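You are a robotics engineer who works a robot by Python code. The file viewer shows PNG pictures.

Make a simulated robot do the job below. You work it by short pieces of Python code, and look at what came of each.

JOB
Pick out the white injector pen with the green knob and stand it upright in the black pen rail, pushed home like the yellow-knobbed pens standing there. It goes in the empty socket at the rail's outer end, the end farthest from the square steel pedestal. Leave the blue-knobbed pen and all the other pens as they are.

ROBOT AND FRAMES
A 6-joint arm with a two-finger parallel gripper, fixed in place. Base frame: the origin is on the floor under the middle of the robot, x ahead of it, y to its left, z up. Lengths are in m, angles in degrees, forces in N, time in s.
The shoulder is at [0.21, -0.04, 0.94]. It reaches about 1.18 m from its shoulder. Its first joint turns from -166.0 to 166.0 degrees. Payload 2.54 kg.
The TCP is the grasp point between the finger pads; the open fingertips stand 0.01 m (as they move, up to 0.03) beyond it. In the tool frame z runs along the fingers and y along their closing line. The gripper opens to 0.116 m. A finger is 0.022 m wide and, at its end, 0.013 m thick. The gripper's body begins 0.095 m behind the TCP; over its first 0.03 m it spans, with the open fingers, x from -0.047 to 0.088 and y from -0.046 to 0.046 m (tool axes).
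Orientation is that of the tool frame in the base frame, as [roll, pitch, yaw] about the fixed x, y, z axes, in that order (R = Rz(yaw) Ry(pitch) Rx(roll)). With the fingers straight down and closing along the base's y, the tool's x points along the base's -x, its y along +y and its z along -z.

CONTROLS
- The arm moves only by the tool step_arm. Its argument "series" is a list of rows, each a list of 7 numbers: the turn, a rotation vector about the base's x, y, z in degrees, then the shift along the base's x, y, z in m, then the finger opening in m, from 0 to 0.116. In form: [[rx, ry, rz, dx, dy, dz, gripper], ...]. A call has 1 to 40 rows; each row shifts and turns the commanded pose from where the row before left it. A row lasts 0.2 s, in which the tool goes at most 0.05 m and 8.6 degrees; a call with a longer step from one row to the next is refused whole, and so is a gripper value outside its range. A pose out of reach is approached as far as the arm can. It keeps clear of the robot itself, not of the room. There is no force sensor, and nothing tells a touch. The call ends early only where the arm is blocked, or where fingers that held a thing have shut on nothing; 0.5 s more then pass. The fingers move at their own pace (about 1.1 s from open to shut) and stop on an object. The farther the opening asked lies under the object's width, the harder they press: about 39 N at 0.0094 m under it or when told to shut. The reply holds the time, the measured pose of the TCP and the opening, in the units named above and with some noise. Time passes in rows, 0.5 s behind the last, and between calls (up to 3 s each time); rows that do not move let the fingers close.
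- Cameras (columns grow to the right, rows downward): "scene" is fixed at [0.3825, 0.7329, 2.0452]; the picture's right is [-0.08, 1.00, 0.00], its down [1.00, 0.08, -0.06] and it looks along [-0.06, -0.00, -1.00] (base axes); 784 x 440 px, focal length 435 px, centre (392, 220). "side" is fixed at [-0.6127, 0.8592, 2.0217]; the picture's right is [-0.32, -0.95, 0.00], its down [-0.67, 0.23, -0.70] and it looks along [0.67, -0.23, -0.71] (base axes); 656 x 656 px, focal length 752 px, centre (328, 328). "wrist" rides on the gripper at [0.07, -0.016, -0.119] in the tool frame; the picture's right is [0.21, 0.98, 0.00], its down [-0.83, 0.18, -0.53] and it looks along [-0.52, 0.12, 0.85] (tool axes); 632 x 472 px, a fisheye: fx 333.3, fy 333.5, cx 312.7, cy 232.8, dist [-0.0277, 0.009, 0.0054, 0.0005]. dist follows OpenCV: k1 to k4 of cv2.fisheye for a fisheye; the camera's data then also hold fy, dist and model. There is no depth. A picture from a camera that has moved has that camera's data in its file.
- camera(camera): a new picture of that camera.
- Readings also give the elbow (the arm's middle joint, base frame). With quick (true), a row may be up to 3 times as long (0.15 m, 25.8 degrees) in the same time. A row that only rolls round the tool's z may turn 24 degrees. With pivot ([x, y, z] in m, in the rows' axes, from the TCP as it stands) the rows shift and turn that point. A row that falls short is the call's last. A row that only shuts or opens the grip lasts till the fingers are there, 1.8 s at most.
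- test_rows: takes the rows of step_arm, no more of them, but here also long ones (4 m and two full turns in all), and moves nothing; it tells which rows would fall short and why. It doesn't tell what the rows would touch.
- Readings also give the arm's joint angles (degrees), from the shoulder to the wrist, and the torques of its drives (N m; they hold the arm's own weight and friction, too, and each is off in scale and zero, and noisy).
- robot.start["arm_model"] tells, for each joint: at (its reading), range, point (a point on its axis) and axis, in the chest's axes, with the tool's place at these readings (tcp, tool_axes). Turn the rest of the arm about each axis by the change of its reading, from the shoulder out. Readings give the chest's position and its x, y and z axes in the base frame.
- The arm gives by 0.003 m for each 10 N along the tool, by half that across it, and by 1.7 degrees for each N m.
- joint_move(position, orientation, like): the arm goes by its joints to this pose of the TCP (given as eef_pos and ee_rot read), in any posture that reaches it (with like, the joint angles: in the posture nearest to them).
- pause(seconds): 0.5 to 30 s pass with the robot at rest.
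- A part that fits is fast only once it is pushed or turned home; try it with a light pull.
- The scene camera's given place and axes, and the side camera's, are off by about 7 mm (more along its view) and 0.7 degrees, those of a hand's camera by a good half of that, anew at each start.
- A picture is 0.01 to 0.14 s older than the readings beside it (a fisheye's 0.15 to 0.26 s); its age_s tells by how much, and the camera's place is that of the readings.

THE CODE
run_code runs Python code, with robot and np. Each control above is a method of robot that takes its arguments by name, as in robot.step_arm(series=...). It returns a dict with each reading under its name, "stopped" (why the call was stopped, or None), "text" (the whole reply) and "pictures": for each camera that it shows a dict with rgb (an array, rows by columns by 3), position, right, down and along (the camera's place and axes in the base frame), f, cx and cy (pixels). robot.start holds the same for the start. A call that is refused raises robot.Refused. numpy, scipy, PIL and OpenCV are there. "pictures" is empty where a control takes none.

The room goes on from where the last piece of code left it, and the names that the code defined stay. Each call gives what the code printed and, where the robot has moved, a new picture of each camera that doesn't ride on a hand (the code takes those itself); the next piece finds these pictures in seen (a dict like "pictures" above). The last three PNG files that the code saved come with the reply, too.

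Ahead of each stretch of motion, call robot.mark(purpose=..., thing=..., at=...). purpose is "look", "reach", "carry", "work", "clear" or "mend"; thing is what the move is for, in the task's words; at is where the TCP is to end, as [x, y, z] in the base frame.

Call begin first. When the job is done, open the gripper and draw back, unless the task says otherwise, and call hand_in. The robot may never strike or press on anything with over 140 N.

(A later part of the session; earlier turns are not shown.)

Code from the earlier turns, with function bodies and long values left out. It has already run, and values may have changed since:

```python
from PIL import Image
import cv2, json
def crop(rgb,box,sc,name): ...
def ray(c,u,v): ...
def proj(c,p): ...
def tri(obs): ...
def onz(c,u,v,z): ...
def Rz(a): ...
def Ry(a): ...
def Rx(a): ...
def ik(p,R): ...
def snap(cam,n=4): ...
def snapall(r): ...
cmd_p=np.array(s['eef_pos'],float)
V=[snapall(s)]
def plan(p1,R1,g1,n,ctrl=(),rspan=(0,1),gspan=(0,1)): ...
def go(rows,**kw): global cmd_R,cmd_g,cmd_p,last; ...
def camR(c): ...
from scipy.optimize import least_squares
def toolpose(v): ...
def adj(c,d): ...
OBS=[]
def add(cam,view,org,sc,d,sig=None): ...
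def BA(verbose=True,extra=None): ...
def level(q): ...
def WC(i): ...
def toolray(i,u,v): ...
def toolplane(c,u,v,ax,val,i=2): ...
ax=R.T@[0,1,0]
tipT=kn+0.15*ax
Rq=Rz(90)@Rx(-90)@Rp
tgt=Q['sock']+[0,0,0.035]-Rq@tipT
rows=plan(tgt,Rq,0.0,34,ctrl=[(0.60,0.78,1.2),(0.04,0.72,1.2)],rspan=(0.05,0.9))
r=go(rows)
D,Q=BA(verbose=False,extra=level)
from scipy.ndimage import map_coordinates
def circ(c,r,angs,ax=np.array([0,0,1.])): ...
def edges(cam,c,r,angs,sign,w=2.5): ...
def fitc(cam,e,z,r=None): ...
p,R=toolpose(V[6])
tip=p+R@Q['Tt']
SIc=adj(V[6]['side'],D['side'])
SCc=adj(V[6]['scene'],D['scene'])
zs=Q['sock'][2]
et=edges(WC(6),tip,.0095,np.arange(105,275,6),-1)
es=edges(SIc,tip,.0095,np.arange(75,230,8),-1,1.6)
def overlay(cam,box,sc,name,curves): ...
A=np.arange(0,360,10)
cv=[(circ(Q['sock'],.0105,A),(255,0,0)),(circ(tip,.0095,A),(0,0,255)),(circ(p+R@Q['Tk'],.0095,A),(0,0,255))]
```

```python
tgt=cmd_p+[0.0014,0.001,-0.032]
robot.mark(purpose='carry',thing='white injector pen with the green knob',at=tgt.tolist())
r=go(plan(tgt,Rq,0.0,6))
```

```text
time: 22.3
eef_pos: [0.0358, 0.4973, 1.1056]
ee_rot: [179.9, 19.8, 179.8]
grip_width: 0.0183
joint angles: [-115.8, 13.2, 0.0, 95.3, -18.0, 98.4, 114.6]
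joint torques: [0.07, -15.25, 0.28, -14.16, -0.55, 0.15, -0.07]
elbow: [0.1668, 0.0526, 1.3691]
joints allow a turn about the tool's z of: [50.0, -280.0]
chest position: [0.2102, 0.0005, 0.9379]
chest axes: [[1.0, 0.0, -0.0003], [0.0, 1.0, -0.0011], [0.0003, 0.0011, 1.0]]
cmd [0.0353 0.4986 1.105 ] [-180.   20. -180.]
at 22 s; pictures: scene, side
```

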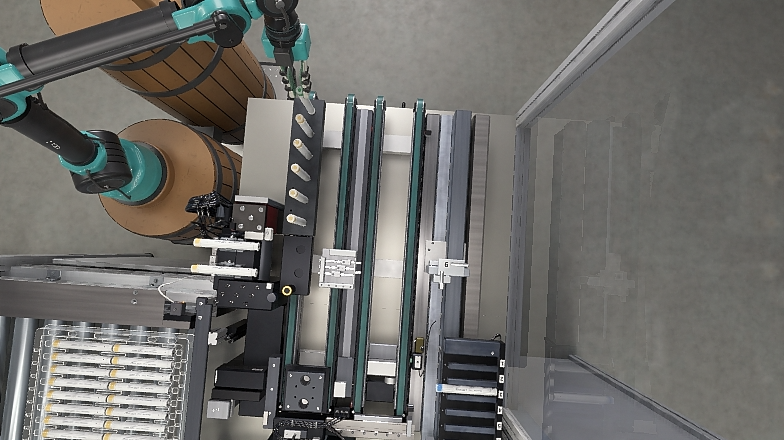

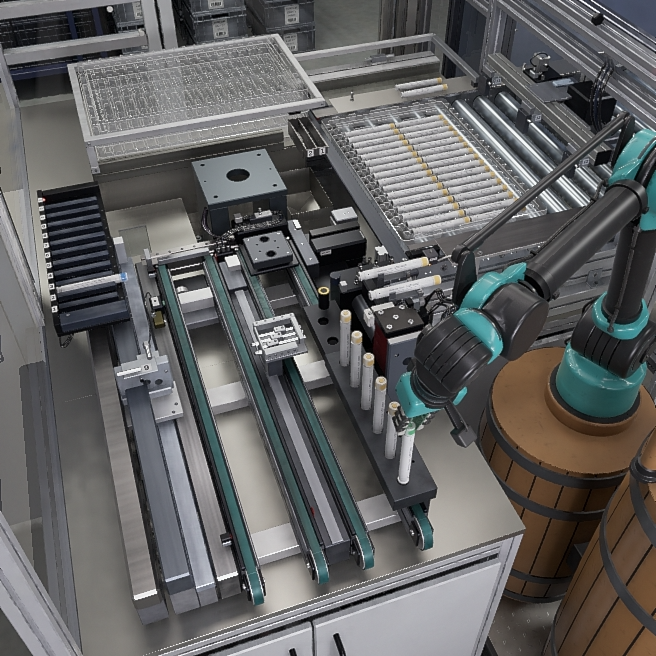

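```python
V.append(snapall(r))
i=7
p,R=toolpose(V[i]); tip=p+R@Q['Tt']; print(p,'tip',tip,'knob',p+R@Q['Tk'])
SIc=adj(V[i]['side'],D['side']); SCc=adj(V[i]['scene'],D['scene'])
et=edges(WC(i),tip,.0095,np.arange(105,275,6),-1); es=edges(SIc,tip,.0095,np.arange(75,230,8),-1,1.6); ec=edges(SCc,tip,.0095,np.arange(-40,110,8),-1,1.4)
for dz in (-.002,0,.002):
    print(dz,'tip w',fitc(WC(i),et,tip[2]+dz),'side',fitc(SIc,es,tip[2]+dz),'scene',fitc(SCc,ec,tip[2]+dz,.0091))
def blob(cam,q,w=4):
    u=proj(cam,q); g=cam['rgb'].astype(float).mean(2); x0,y0=int(u[0]),int(u[1])
    s_=g[y0-w:y0+w+1,x0-w:x0+w+1]; m=np.clip(np.median(s_)-s_-8,0,None); yy,xx=np.mgrid[y0-w:y0+w+1,x0-w:x0+w+1]+.5
    return onz(cam,(m*xx).sum()/m.sum(),(m*yy).sum()/m.sum(),zs).round(5)
for k in (0,6,7): print(k,blob(WC(k),Q['h1'],5),blob(WC(k),Q['h2'],5))
cv=[(circ(Q['sock'],.0105,A),(255,0,0))]
overlay(WC(i),(305,30,355,85),18,'a.png',cv); overlay(SIc,(385,450,425,495),20,'b.png',cv); overlay(SCc,(280,65,335,130),16,'c.png',cv)
```

```text
[0.03405096 0.49804613 1.10519687] tip [0.03845428 0.49754148 0.93595397] knob [0.03888994 0.49802289 1.08532067]
-0.002 tip w (array([0.04022, 0.49739, 0.00955]), np.float64(0.0001)) side (array([0.0409 , 0.49625, 0.00926]), np.float64(0.00011)) scene (array([0.03874, 0.49593, 0.01   ]), np.float64(0.00014))
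0 tip w (array([0.03937, 0.49729, 0.00948]), np.float64(0.0001)) side (array([0.0397 , 0.49692, 0.00924]), np.float64(0.00011)) scene (array([0.03934, 0.49635, 0.01   ]), np.float64(0.00014))
0.002 tip w (array([0.03852, 0.49718, 0.0094 ]), np.float64(0.0001)) side (array([0.03849, 0.49759, 0.00922]), np.float64(0.00011)) scene (array([0.03994, 0.49677, 0.01   ]), np.float64(0.00013))
0 [0.07059 0.46588 0.93251] [0.12895 0.46573 0.93251]
6 [0.07059 0.46488 0.93251] [0.12889 0.46477 0.93251]
7 [0.06825 0.46504 0.93251] [0.12644 0.46485 0.93251]
at 22 s; pictures: a.png, b.png, c.png
```

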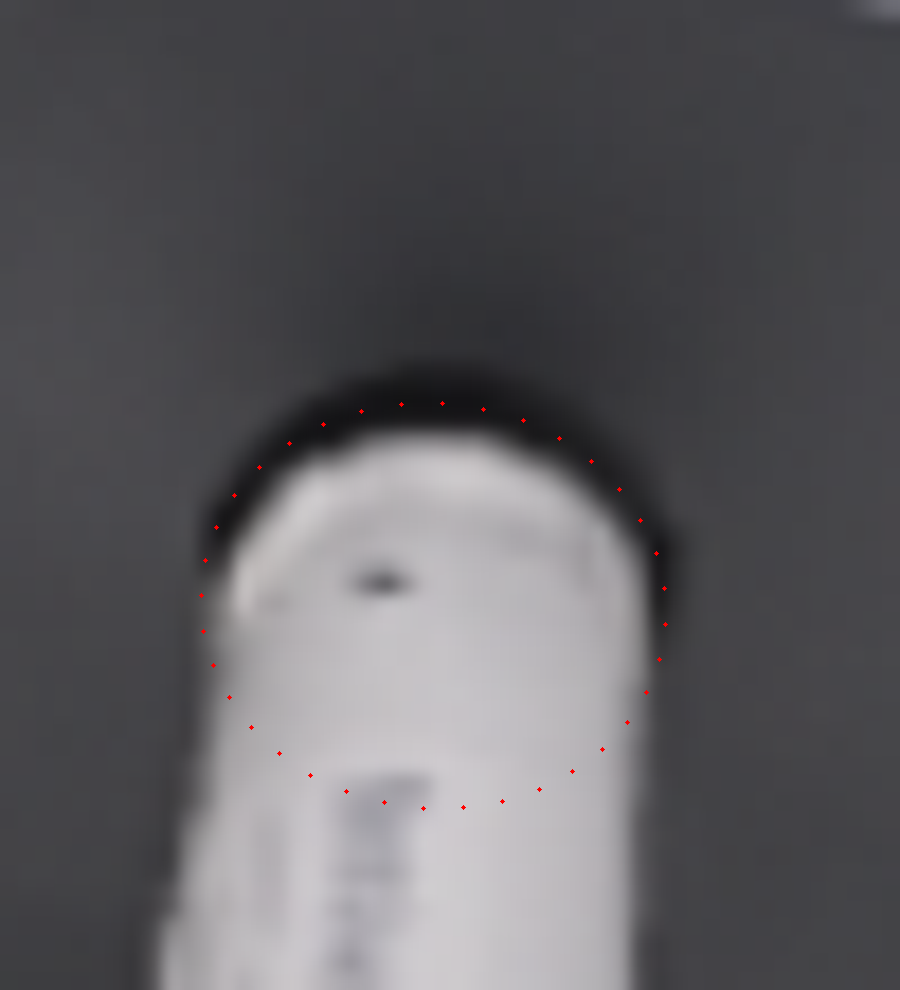

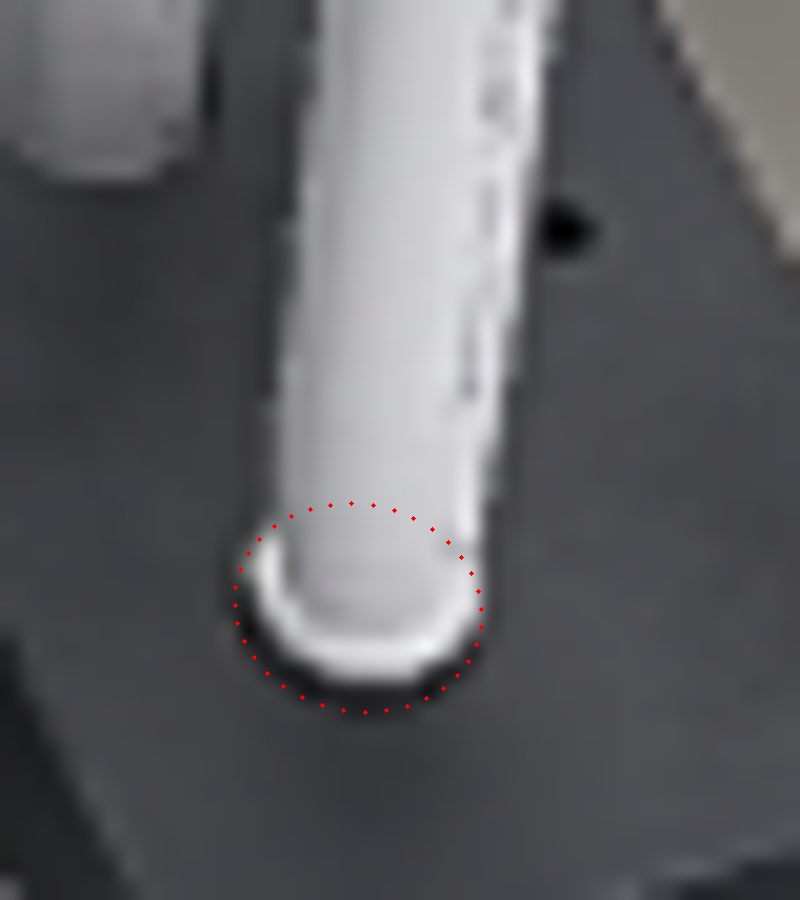

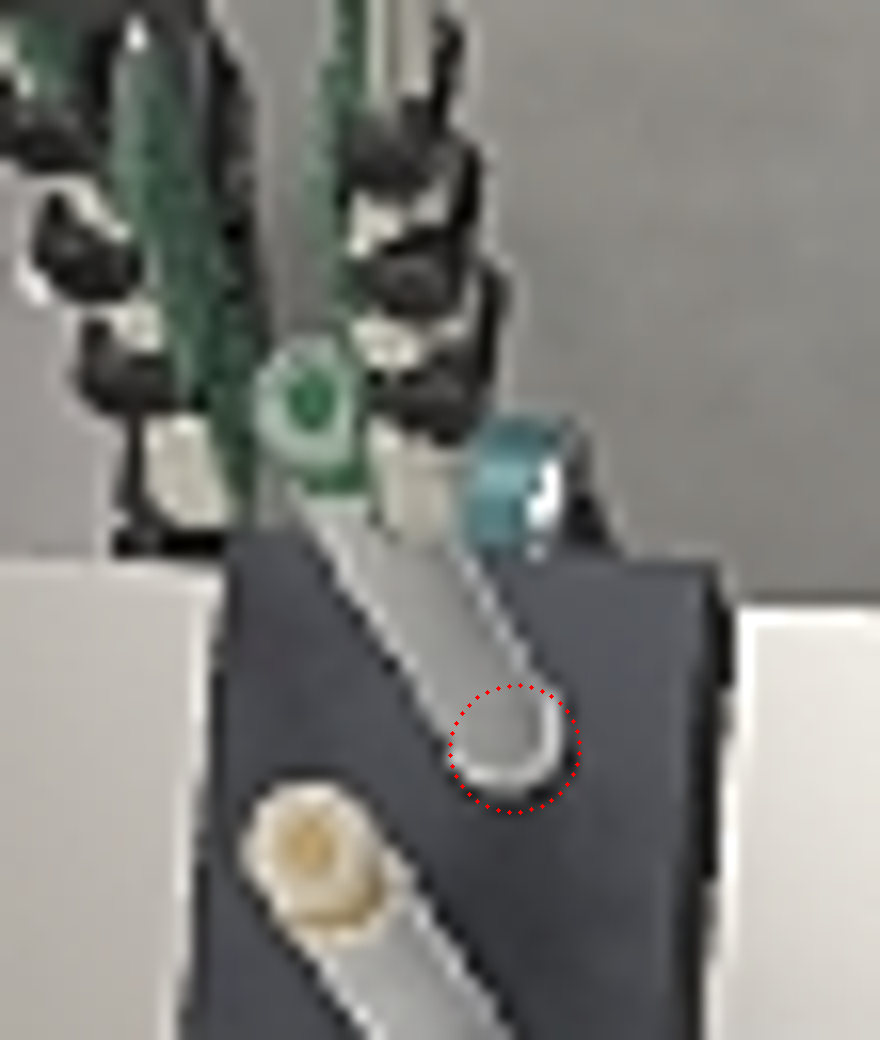

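```python
r=robot.pause(seconds=0.5); print(r['text'])
V[7]=snapall(r)
p,R=toolpose(V[i]); tip=p+R@Q['Tt']; print(p,'tip',tip,'knob',p+R@Q['Tk'])
SIc=adj(V[i]['side'],D['side']); SCc=adj(V[i]['scene'],D['scene'])
et=edges(WC(i),tip,.0095,np.arange(105,275,6),-1); es=edges(SIc,tip,.0095,np.arange(75,230,8),-1,1.6); ec=edges(SCc,tip,.0095,np.arange(-40,110,8),-1,1.4)
for dz in (-.002,0,.002):
    print(dz,'tip w',fitc(WC(i),et,tip[2]+dz),'side',fitc(SIc,es,tip[2]+dz),'scene',fitc(SCc,ec,tip[2]+dz,.0091))
for k in (0,6,7): print(k,blob(WC(k),Q['h1'],7),blob(WC(k),Q['h2'],7))
overlay(WC(i),(305,30,355,85),18,'a.png',cv)
```

```text
time: 22.8
eef_pos: [0.0358, 0.4974, 1.1057]
ee_rot: [179.9, 19.8, 179.8]
grip_width: 0.0183
joint angles: [-115.8, 13.2, 0.0, 95.3, -18.0, 98.4, 114.6]
joint torques: [0.53, -15.5, 0.27, -14.31, -0.51, 0.14, 0.05]
elbow: [0.1668, 0.0526, 1.3691]
chest position: [0.2102, 0.0004, 0.9379]
chest axes: [[1.0, 0.0, -0.0003], [0.0, 1.0, -0.0011], [0.0003, 0.0011, 1.0]]
[0.03410765 0.49803977 1.10534359] tip [0.03842731 0.49752666 0.93609856] knob [0.0389368  0.49801546 1.085465  ]
-0.002 tip w (array([0.04014, 0.49737, 0.00951]), np.float64(9e-05)) side (array([0.04084, 0.4963 , 0.00927]), np.float64(0.00011)) scene (array([0.03855, 0.49592, 0.01   ]), np.float64(0.00017))
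0 tip w (array([0.03929, 0.49727, 0.00944]), np.float64(9e-05)) side (array([0.03964, 0.49697, 0.00925]), np.float64(0.00011)) scene (array([0.03915, 0.49635, 0.01   ]), np.float64(0.00017))
0.002 tip w (array([0.03844, 0.49717, 0.00936]), np.float64(9e-05)) side (array([0.03844, 0.49764, 0.00923]), np.float64(0.00011)) scene (array([0.03974, 0.49677, 0.01   ]), np.float64(0.00017))
0 [0.07059 0.46589 0.93251] [0.12895 0.46573 0.93251]
6 [0.07059 0.46489 0.93251] [0.12889 0.46477 0.93251]
7 [0.06998 0.46489 0.93251] [0.12844 0.46481 0.93251]
at 23 s; pictures: scene, side, a.png
```

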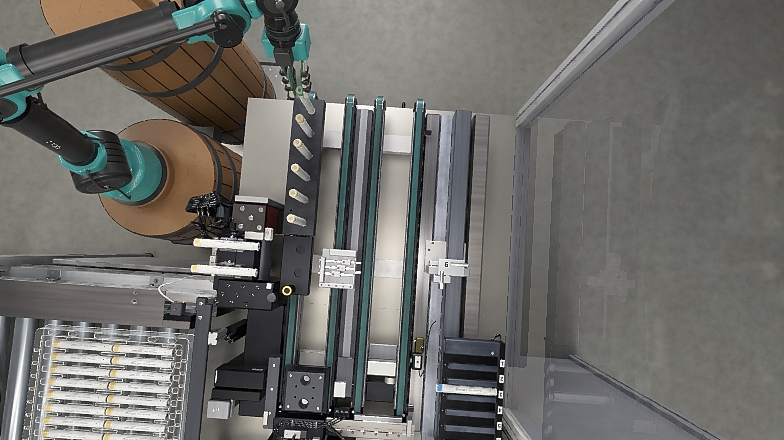

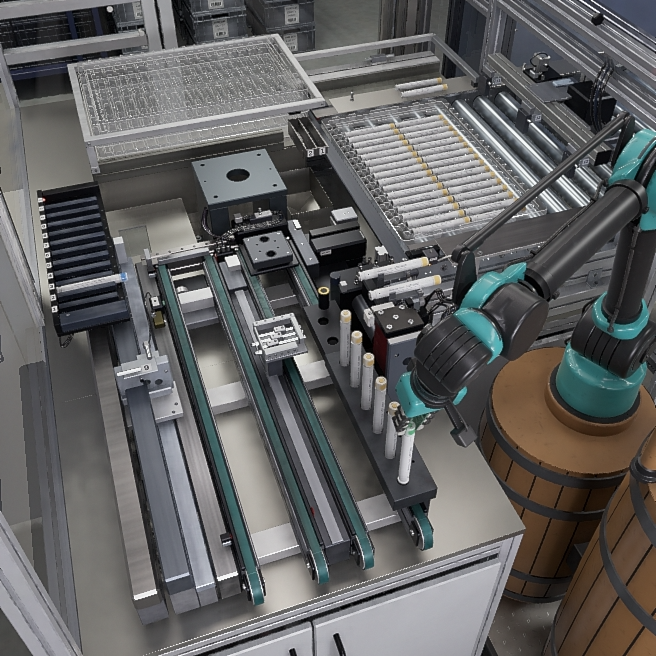

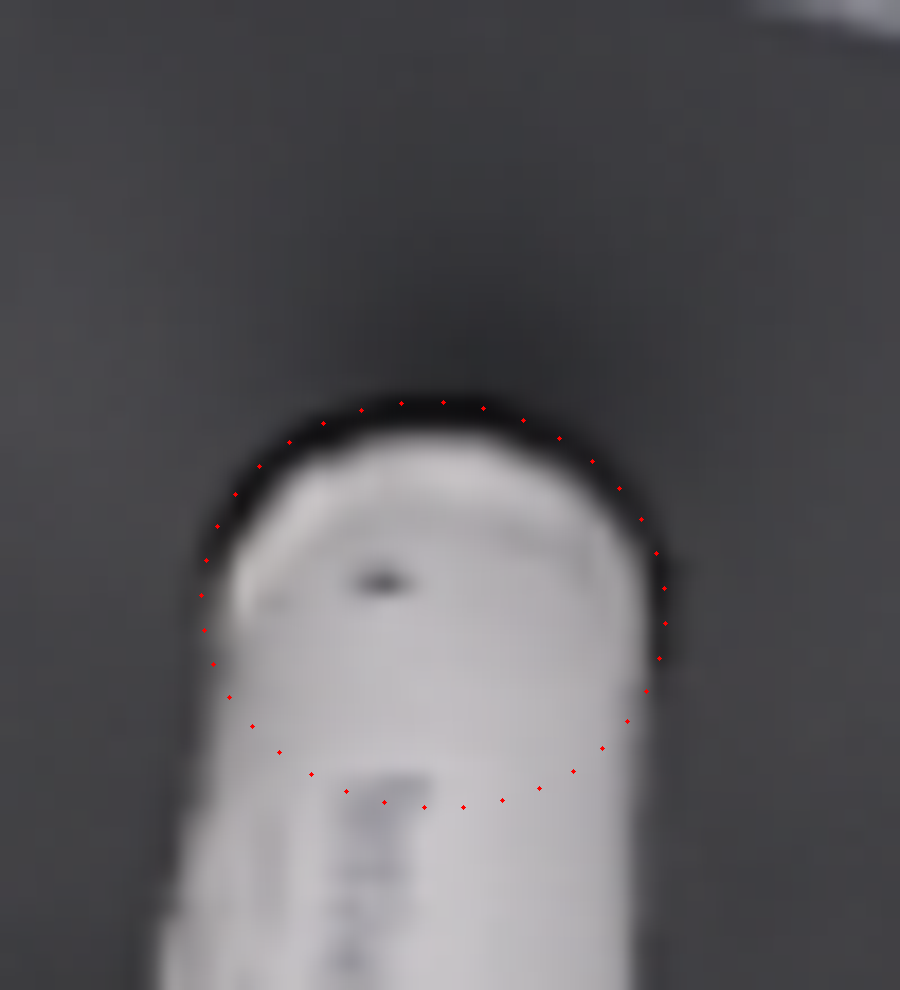

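```python
tgt=cmd_p+[0.0005,0.0002,-0.013]
robot.mark(purpose='carry',thing='white injector pen with the green knob',at=tgt.tolist())
r=go(plan(tgt,Rq,0.0,6,ctrl=[cmd_p+[0.0007,0.0002,-0.002]]))
def look(r):
    V.append(snapall(r)); i=len(V)-1
    p,R=toolpose(V[i]); print(p,'tip',p+R@Q['Tt'],'knob',p+R@Q['Tk'])
    crop(V[i]['wrist']['rgb'],(220,30,480,270),5,'a.png')
    crop(V[i]['side']['rgb'],(360,370,470,510),8,'b.png')
look(r)
```

```text
time: 24.3
eef_pos: [0.0374, 0.498, 1.0937]
ee_rot: [179.9, 19.8, 179.8]
grip_width: 0.0183
joint angles: [-115.7, 13.2, 0.0, 97.0, -18.0, 98.4, 114.5]
joint torques: [-0.09, -15.2, -0.36, -13.99, -0.53, 0.29, 0.14]
elbow: [0.1652, 0.0521, 1.3734]
joints allow a turn about the tool's z of: [50.0, -280.0]
chest position: [0.2096, 0.0006, 0.9396]
chest axes: [[1.0, 0.0, -0.0003], [0.0, 1.0, -0.0011], [0.0003, 0.0011, 1.0]]
cmd [0.0358 0.4988 1.092 ] [-180.   20. -180.]
[0.03558261 0.49768649 1.09201958] tip [0.03972772 0.49703499 0.92277066] knob [0.04039117 0.49765503 1.07213601]
at 24 s; pictures: scene, side, a.png, b.png
```

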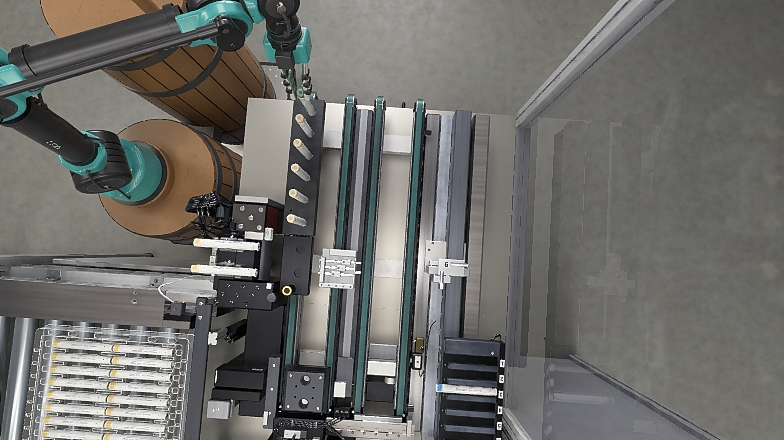

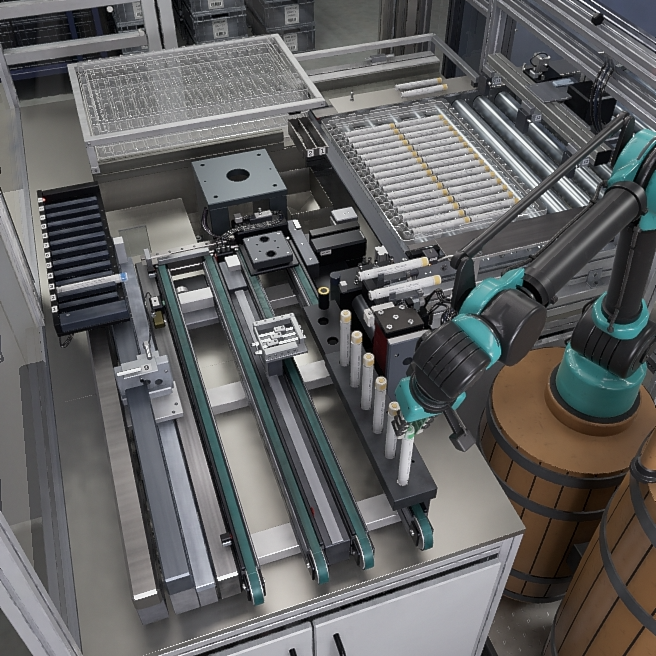

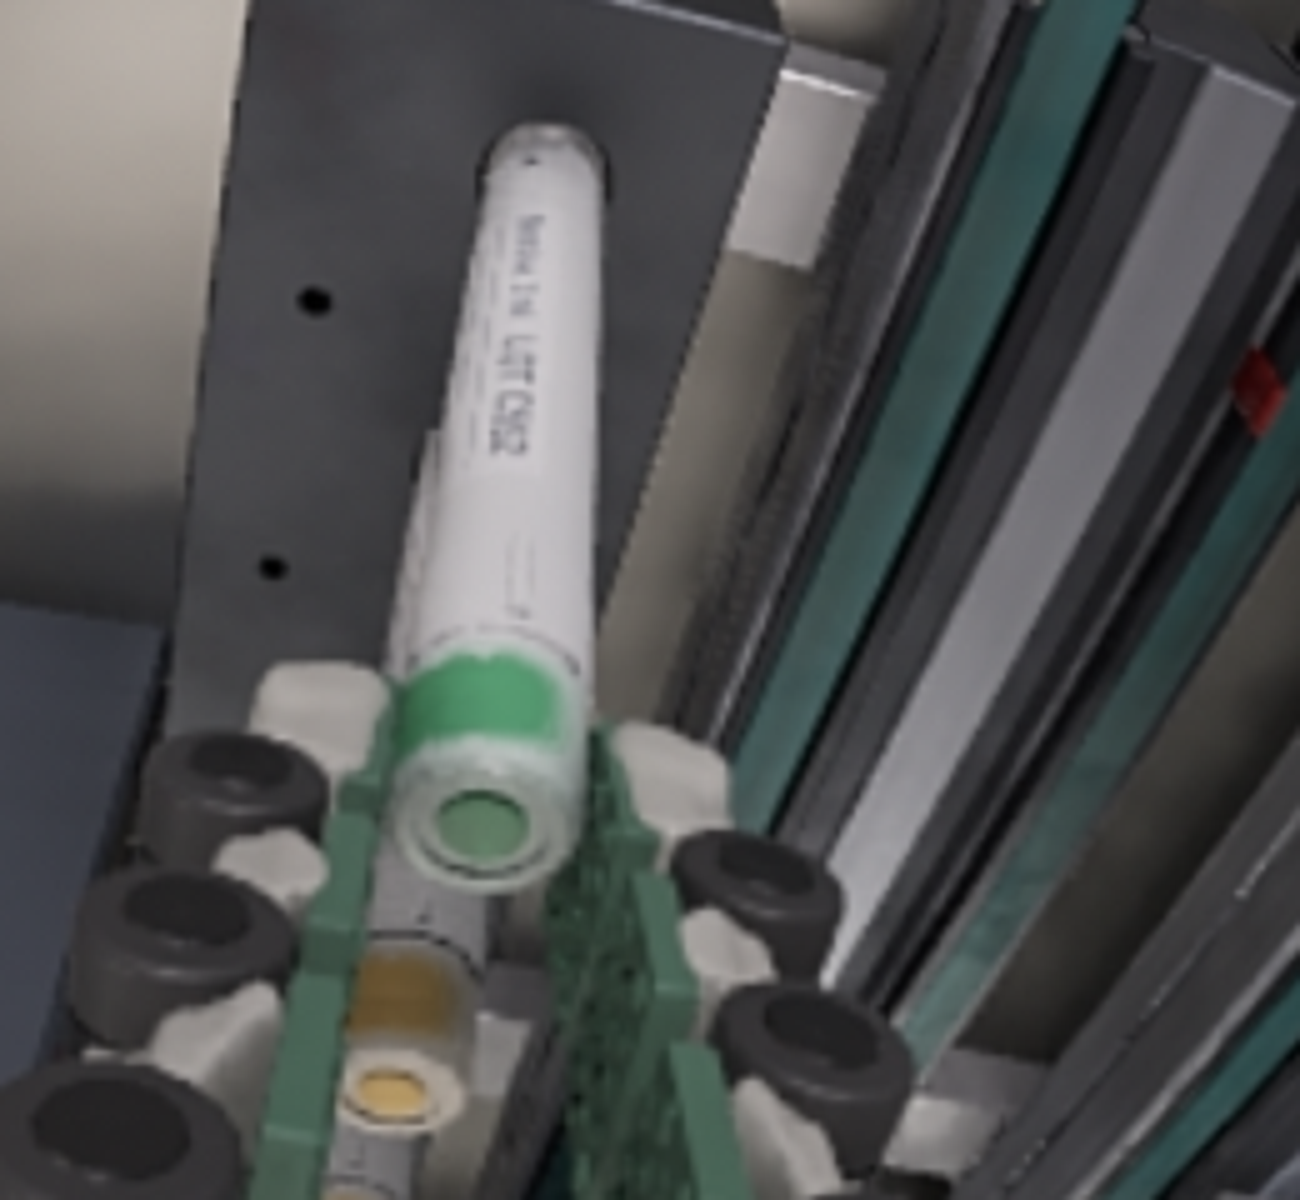

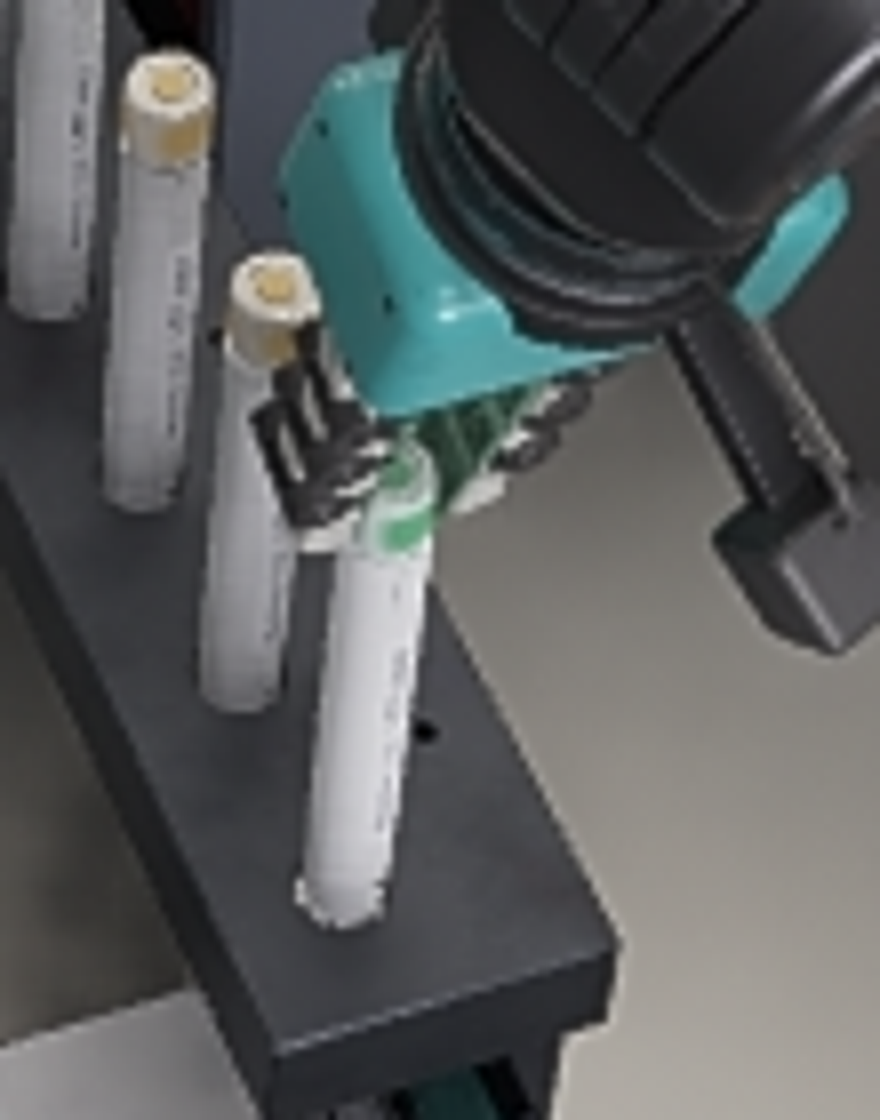

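```python
tgt=cmd_p+[0.0008,0,-0.0115]
robot.mark(purpose='work',thing='white injector pen with the green knob',at=tgt.tolist())
r=go(plan(tgt,Rq,0.0,7,ctrl=[cmd_p+[0,0,-0.006]])+[[0,0,0,0,0,0,0.0]])
look(r)
```

```text
time: 26.0
eef_pos: [0.0362, 0.4959, 1.0858]
ee_rot: [179.8, 19.9, 179.8]
grip_width: 0.0183
joint angles: [-115.7, 13.5, 0.0, 98.1, -18.1, 98.4, 114.5]
joint torques: [0.02, -14.9, -0.02, -10.91, 0.17, 0.09, 0.06]
elbow: [0.1647, 0.0518, 1.3739]
joints allow a turn about the tool's z of: [50.0, -280.0]
chest position: [0.2096, 0.0003, 0.9397]
chest axes: [[1.0, 0.0, -0.0002], [0.0, 1.0, -0.0008], [0.0002, 0.0008, 1.0]]
cmd [0.0366 0.4988 1.0805] [-180.   20. -180.]
[0.03577517 0.49766608 1.08452712] tip [0.04004813 0.49729407 0.91528054] knob [0.04059882 0.49766054 1.06464718]
at 26 s; pictures: scene, side, a.png, b.png
```

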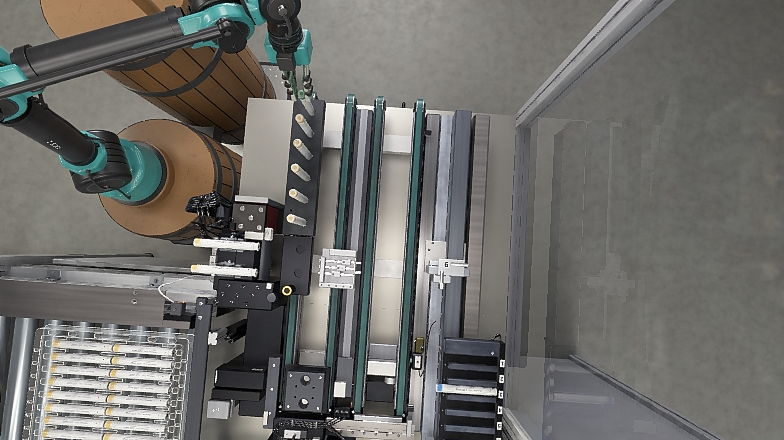

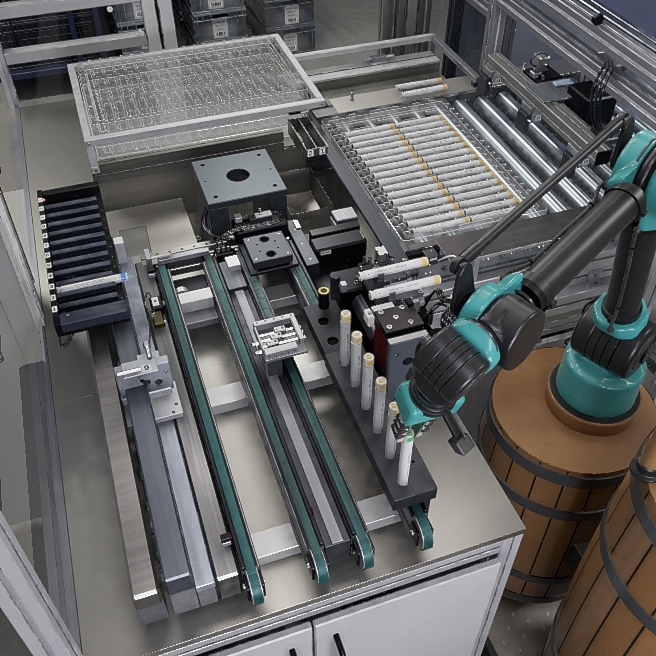

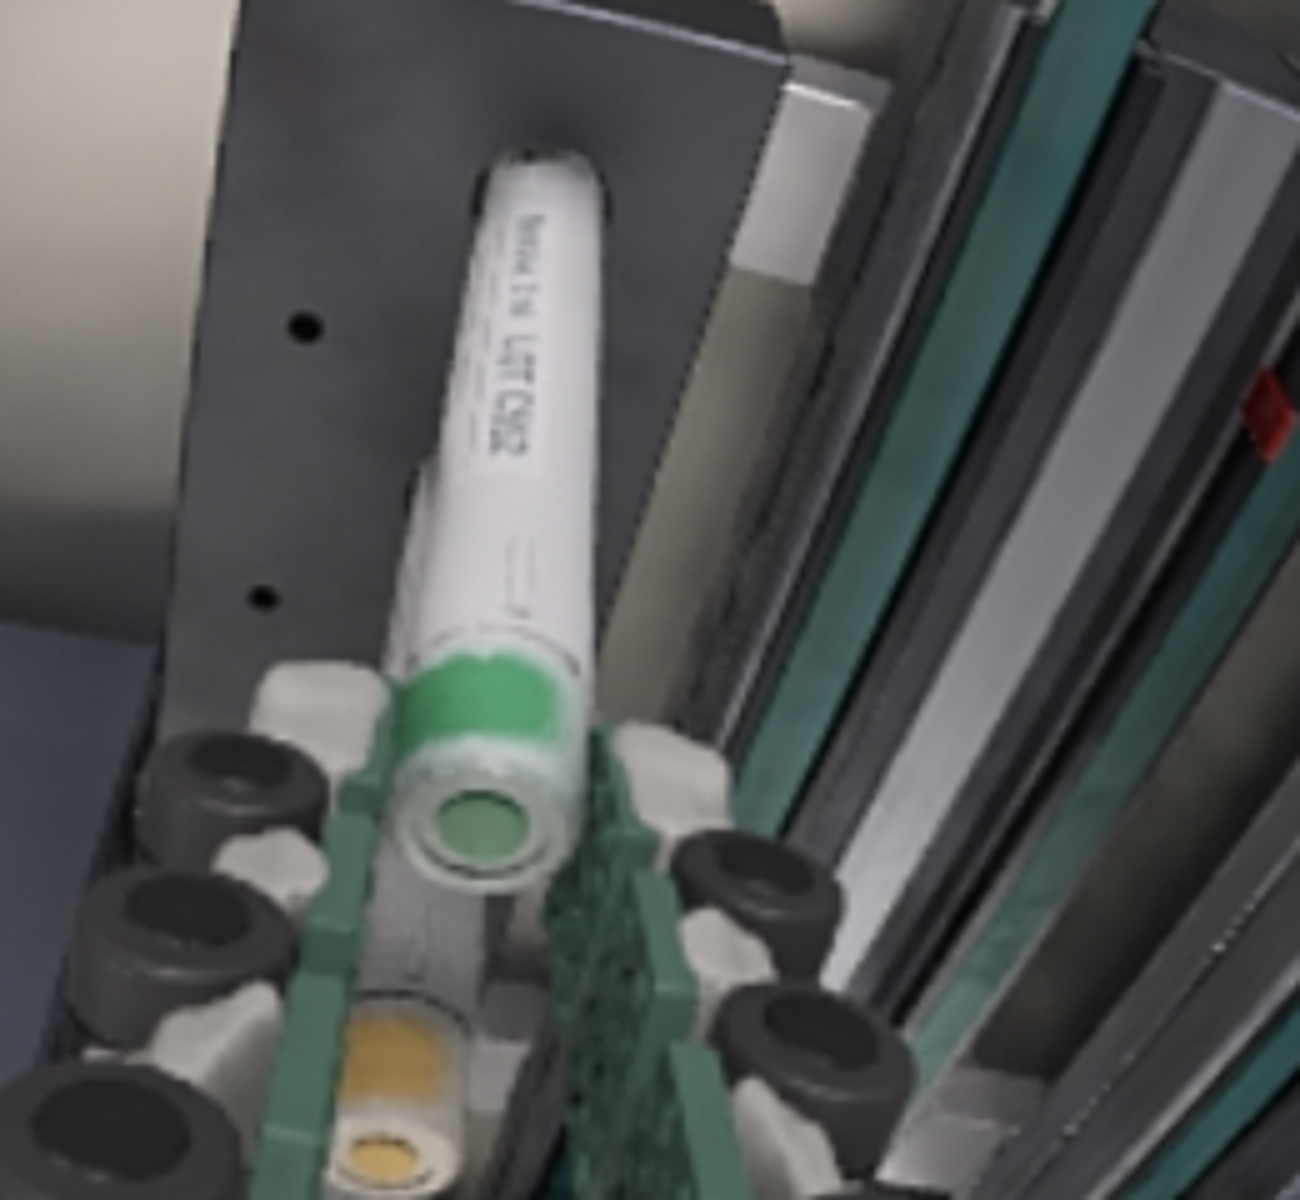

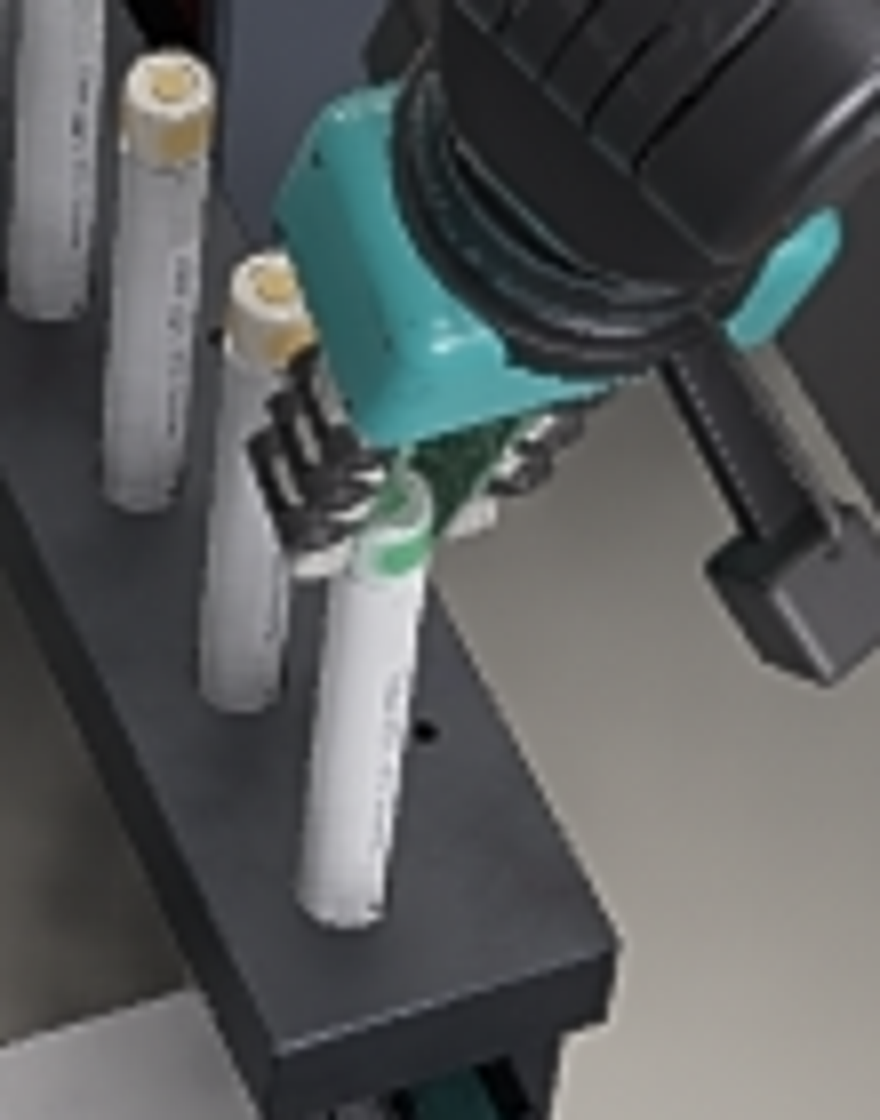

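```python
tgt=cmd_p+[0.0008,0,-0.005]
robot.mark(purpose='work',thing='white injector pen with the green knob',at=tgt.tolist())
r=go(plan(tgt,Rq,0.0,3)+[[0,0,0,0,0,0,0.0]])
look(r)
```

```text
time: 26.9
eef_pos: [0.0365, 0.4971, 1.0855]
ee_rot: [179.7, 19.9, 179.8]
grip_width: 0.0183
joint angles: [-115.6, 13.4, 0.0, 98.2, -18.2, 98.3, 114.5]
joint torques: [0.23, -13.11, -0.05, -5.07, 1.21, -0.22, -0.04]
elbow: [0.1647, 0.0518, 1.3739]
joints allow a turn about the tool's z of: [50.0, -280.0]
chest position: [0.2084, 0.0, 0.9392]
chest axes: [[1.0, 0.0, -0.0002], [0.0, 1.0, -0.0001], [0.0002, 0.0001, 1.0]]
cmd [0.0374 0.4988 1.0755] [-180.   20. -180.]
[0.03591116 0.49803511 1.08388287] tip [0.04021429 0.49804805 0.91463664] knob [0.04073839 0.49806931 1.06400383]
at 27 s; pictures: scene, side, a.png, b.png
```

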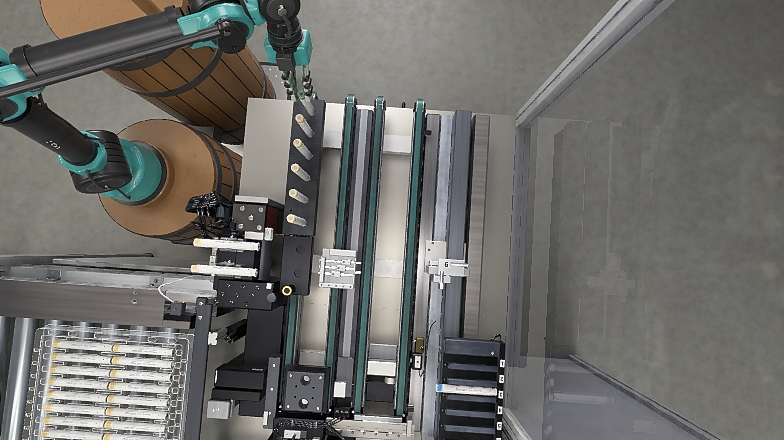

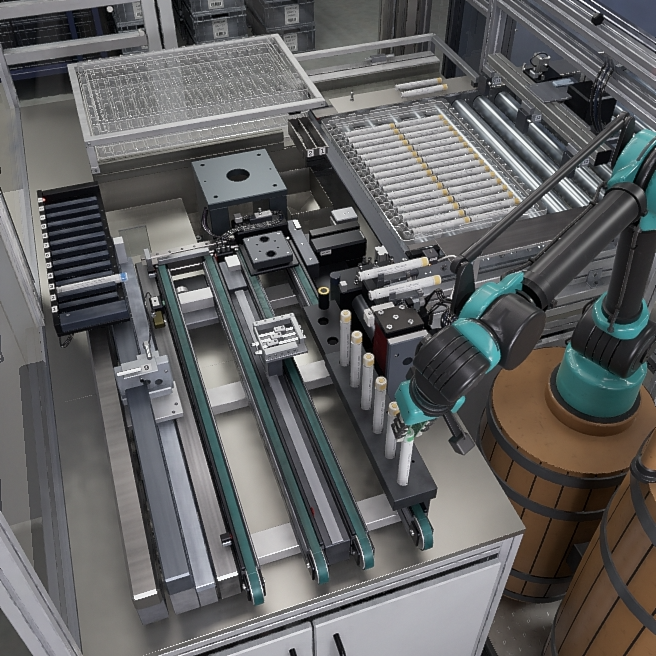

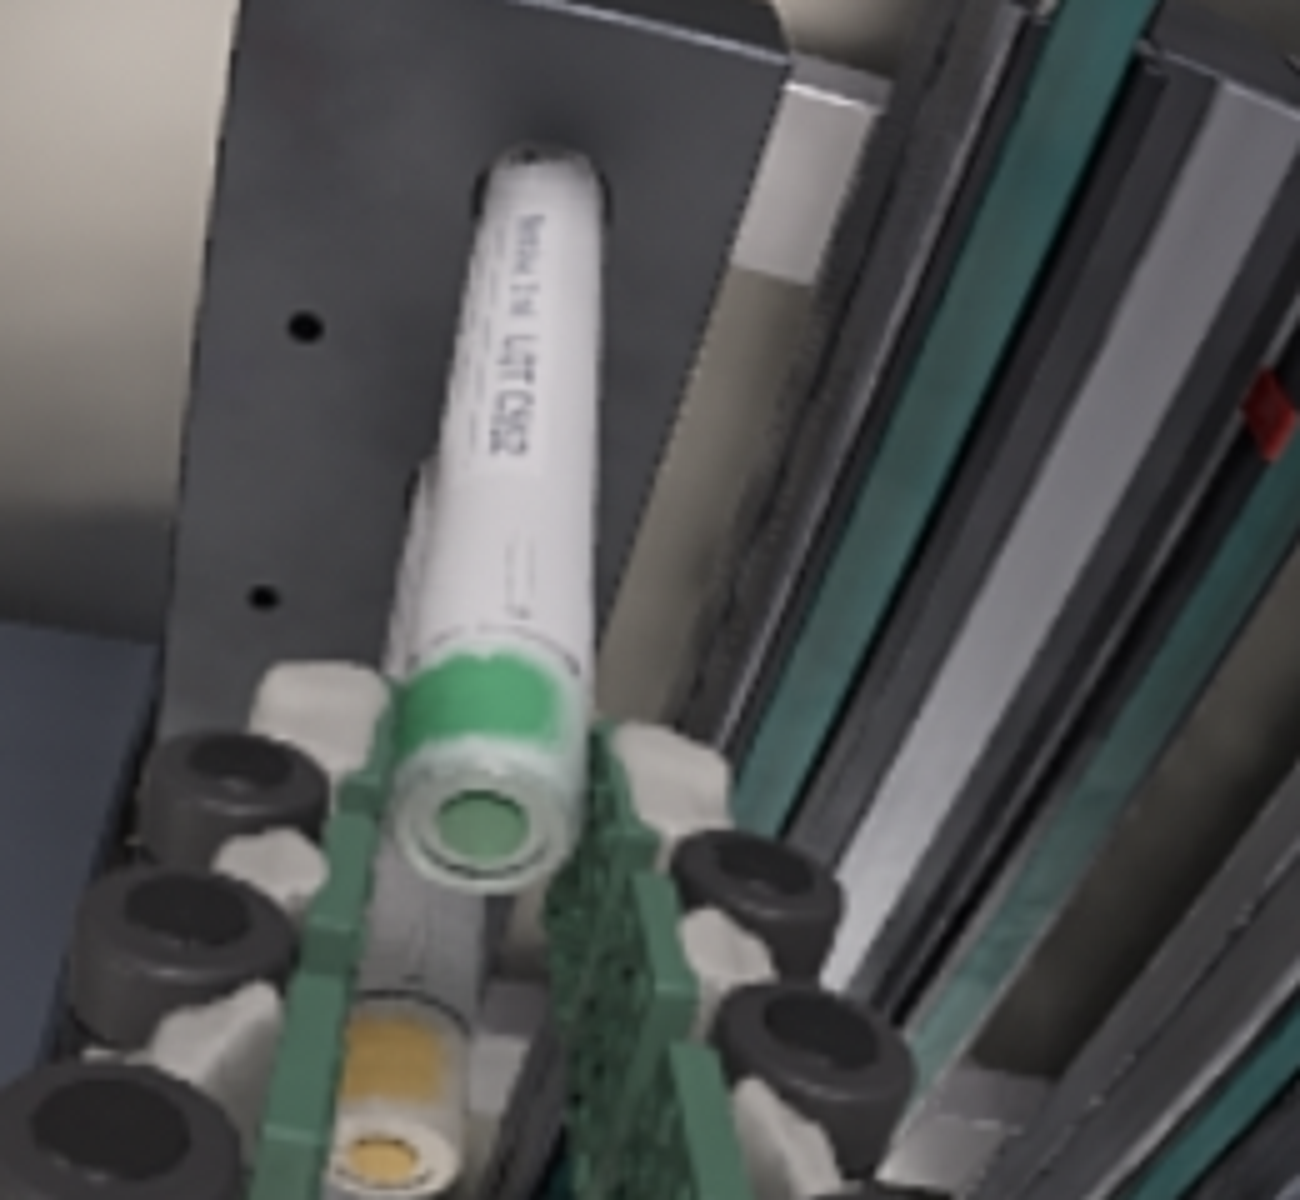

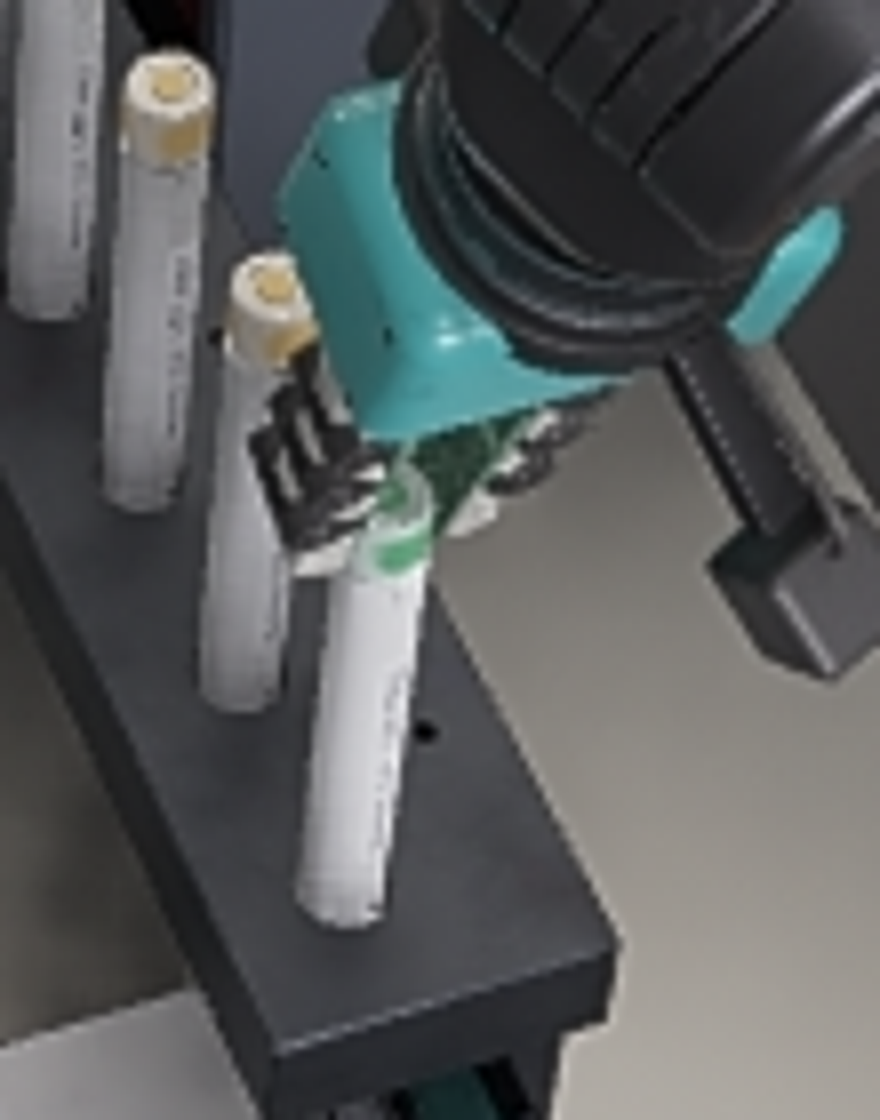

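```python
tgt=np.array([0.0359,0.4988,1.0853])
robot.mark(purpose='work',thing='white injector pen with the green knob',at=tgt.tolist())
r=go(plan(tgt,Rq,0.0,5)+[[0,0,0,0,0,0,0.0]])
look(r)
def blobpx(cam,q,w=7):
    u=proj(cam,q); g=cam['rgb'].astype(float).mean(2); x0,y0=int(u[0]),int(u[1])
    s_=g[y0-w:y0+w+1,x0-w:x0+w+1]; m=np.clip(np.median(s_)-s_-8,0,None); yy,xx=np.mgrid[y0-w:y0+w+1,x0-w:x0+w+1]+.5
    return np.round([(m*xx).sum()/m.sum(),(m*yy).sum()/m.sum()],2)
for k in range(7,len(V)): print(k,toolpose(V[k])[0].round(4),blobpx(WC(k),Q['h1']),blobpx(WC(k),Q['h2']))
```

```text
time: 28.2
eef_pos: [0.036, 0.4987, 1.0865]
ee_rot: [-179.9, 20.0, 179.8]
grip_width: 0.0183
joint angles: [-115.6, 13.6, 0.0, 98.0, -18.2, 98.5, 114.4]
joint torques: [1.17, -15.27, 0.19, -13.7, -0.57, 0.08, -0.02]
elbow: [0.1654, 0.0535, 1.3751]
joints allow a turn about the tool's z of: [50.0, -280.0]
chest position: [0.2105, 0.0012, 0.94]
chest axes: [[1.0, 0.0, -0.0003], [0.0, 1.0, -0.0011], [0.0003, 0.0011, 1.0]]
cmd [0.0359 0.4988 1.0853] [-180.   20. -180.]
[0.03702168 0.49935763 1.0854694 ] tip [0.04171732 0.49872267 0.91623479] knob [0.04189502 0.49931408 1.06560163]
7 [0.0341 0.498  1.1053] [284.85  86.57] [276.47 138.48]
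8 [0.0356 0.4977 1.092 ] [283.05  90.36] [274.61 143.67]
9 [0.0358 0.4977 1.0845] [281.14  95.64] [272.73 149.71]
10 [0.0359 0.498  1.0839] [281.17  95.57] [272.79 149.66]
11 [0.037  0.4994 1.0855] [280.69  94.64] [272.31 148.67]
at 28 s; pictures: scene, side, a.png, b.png
```

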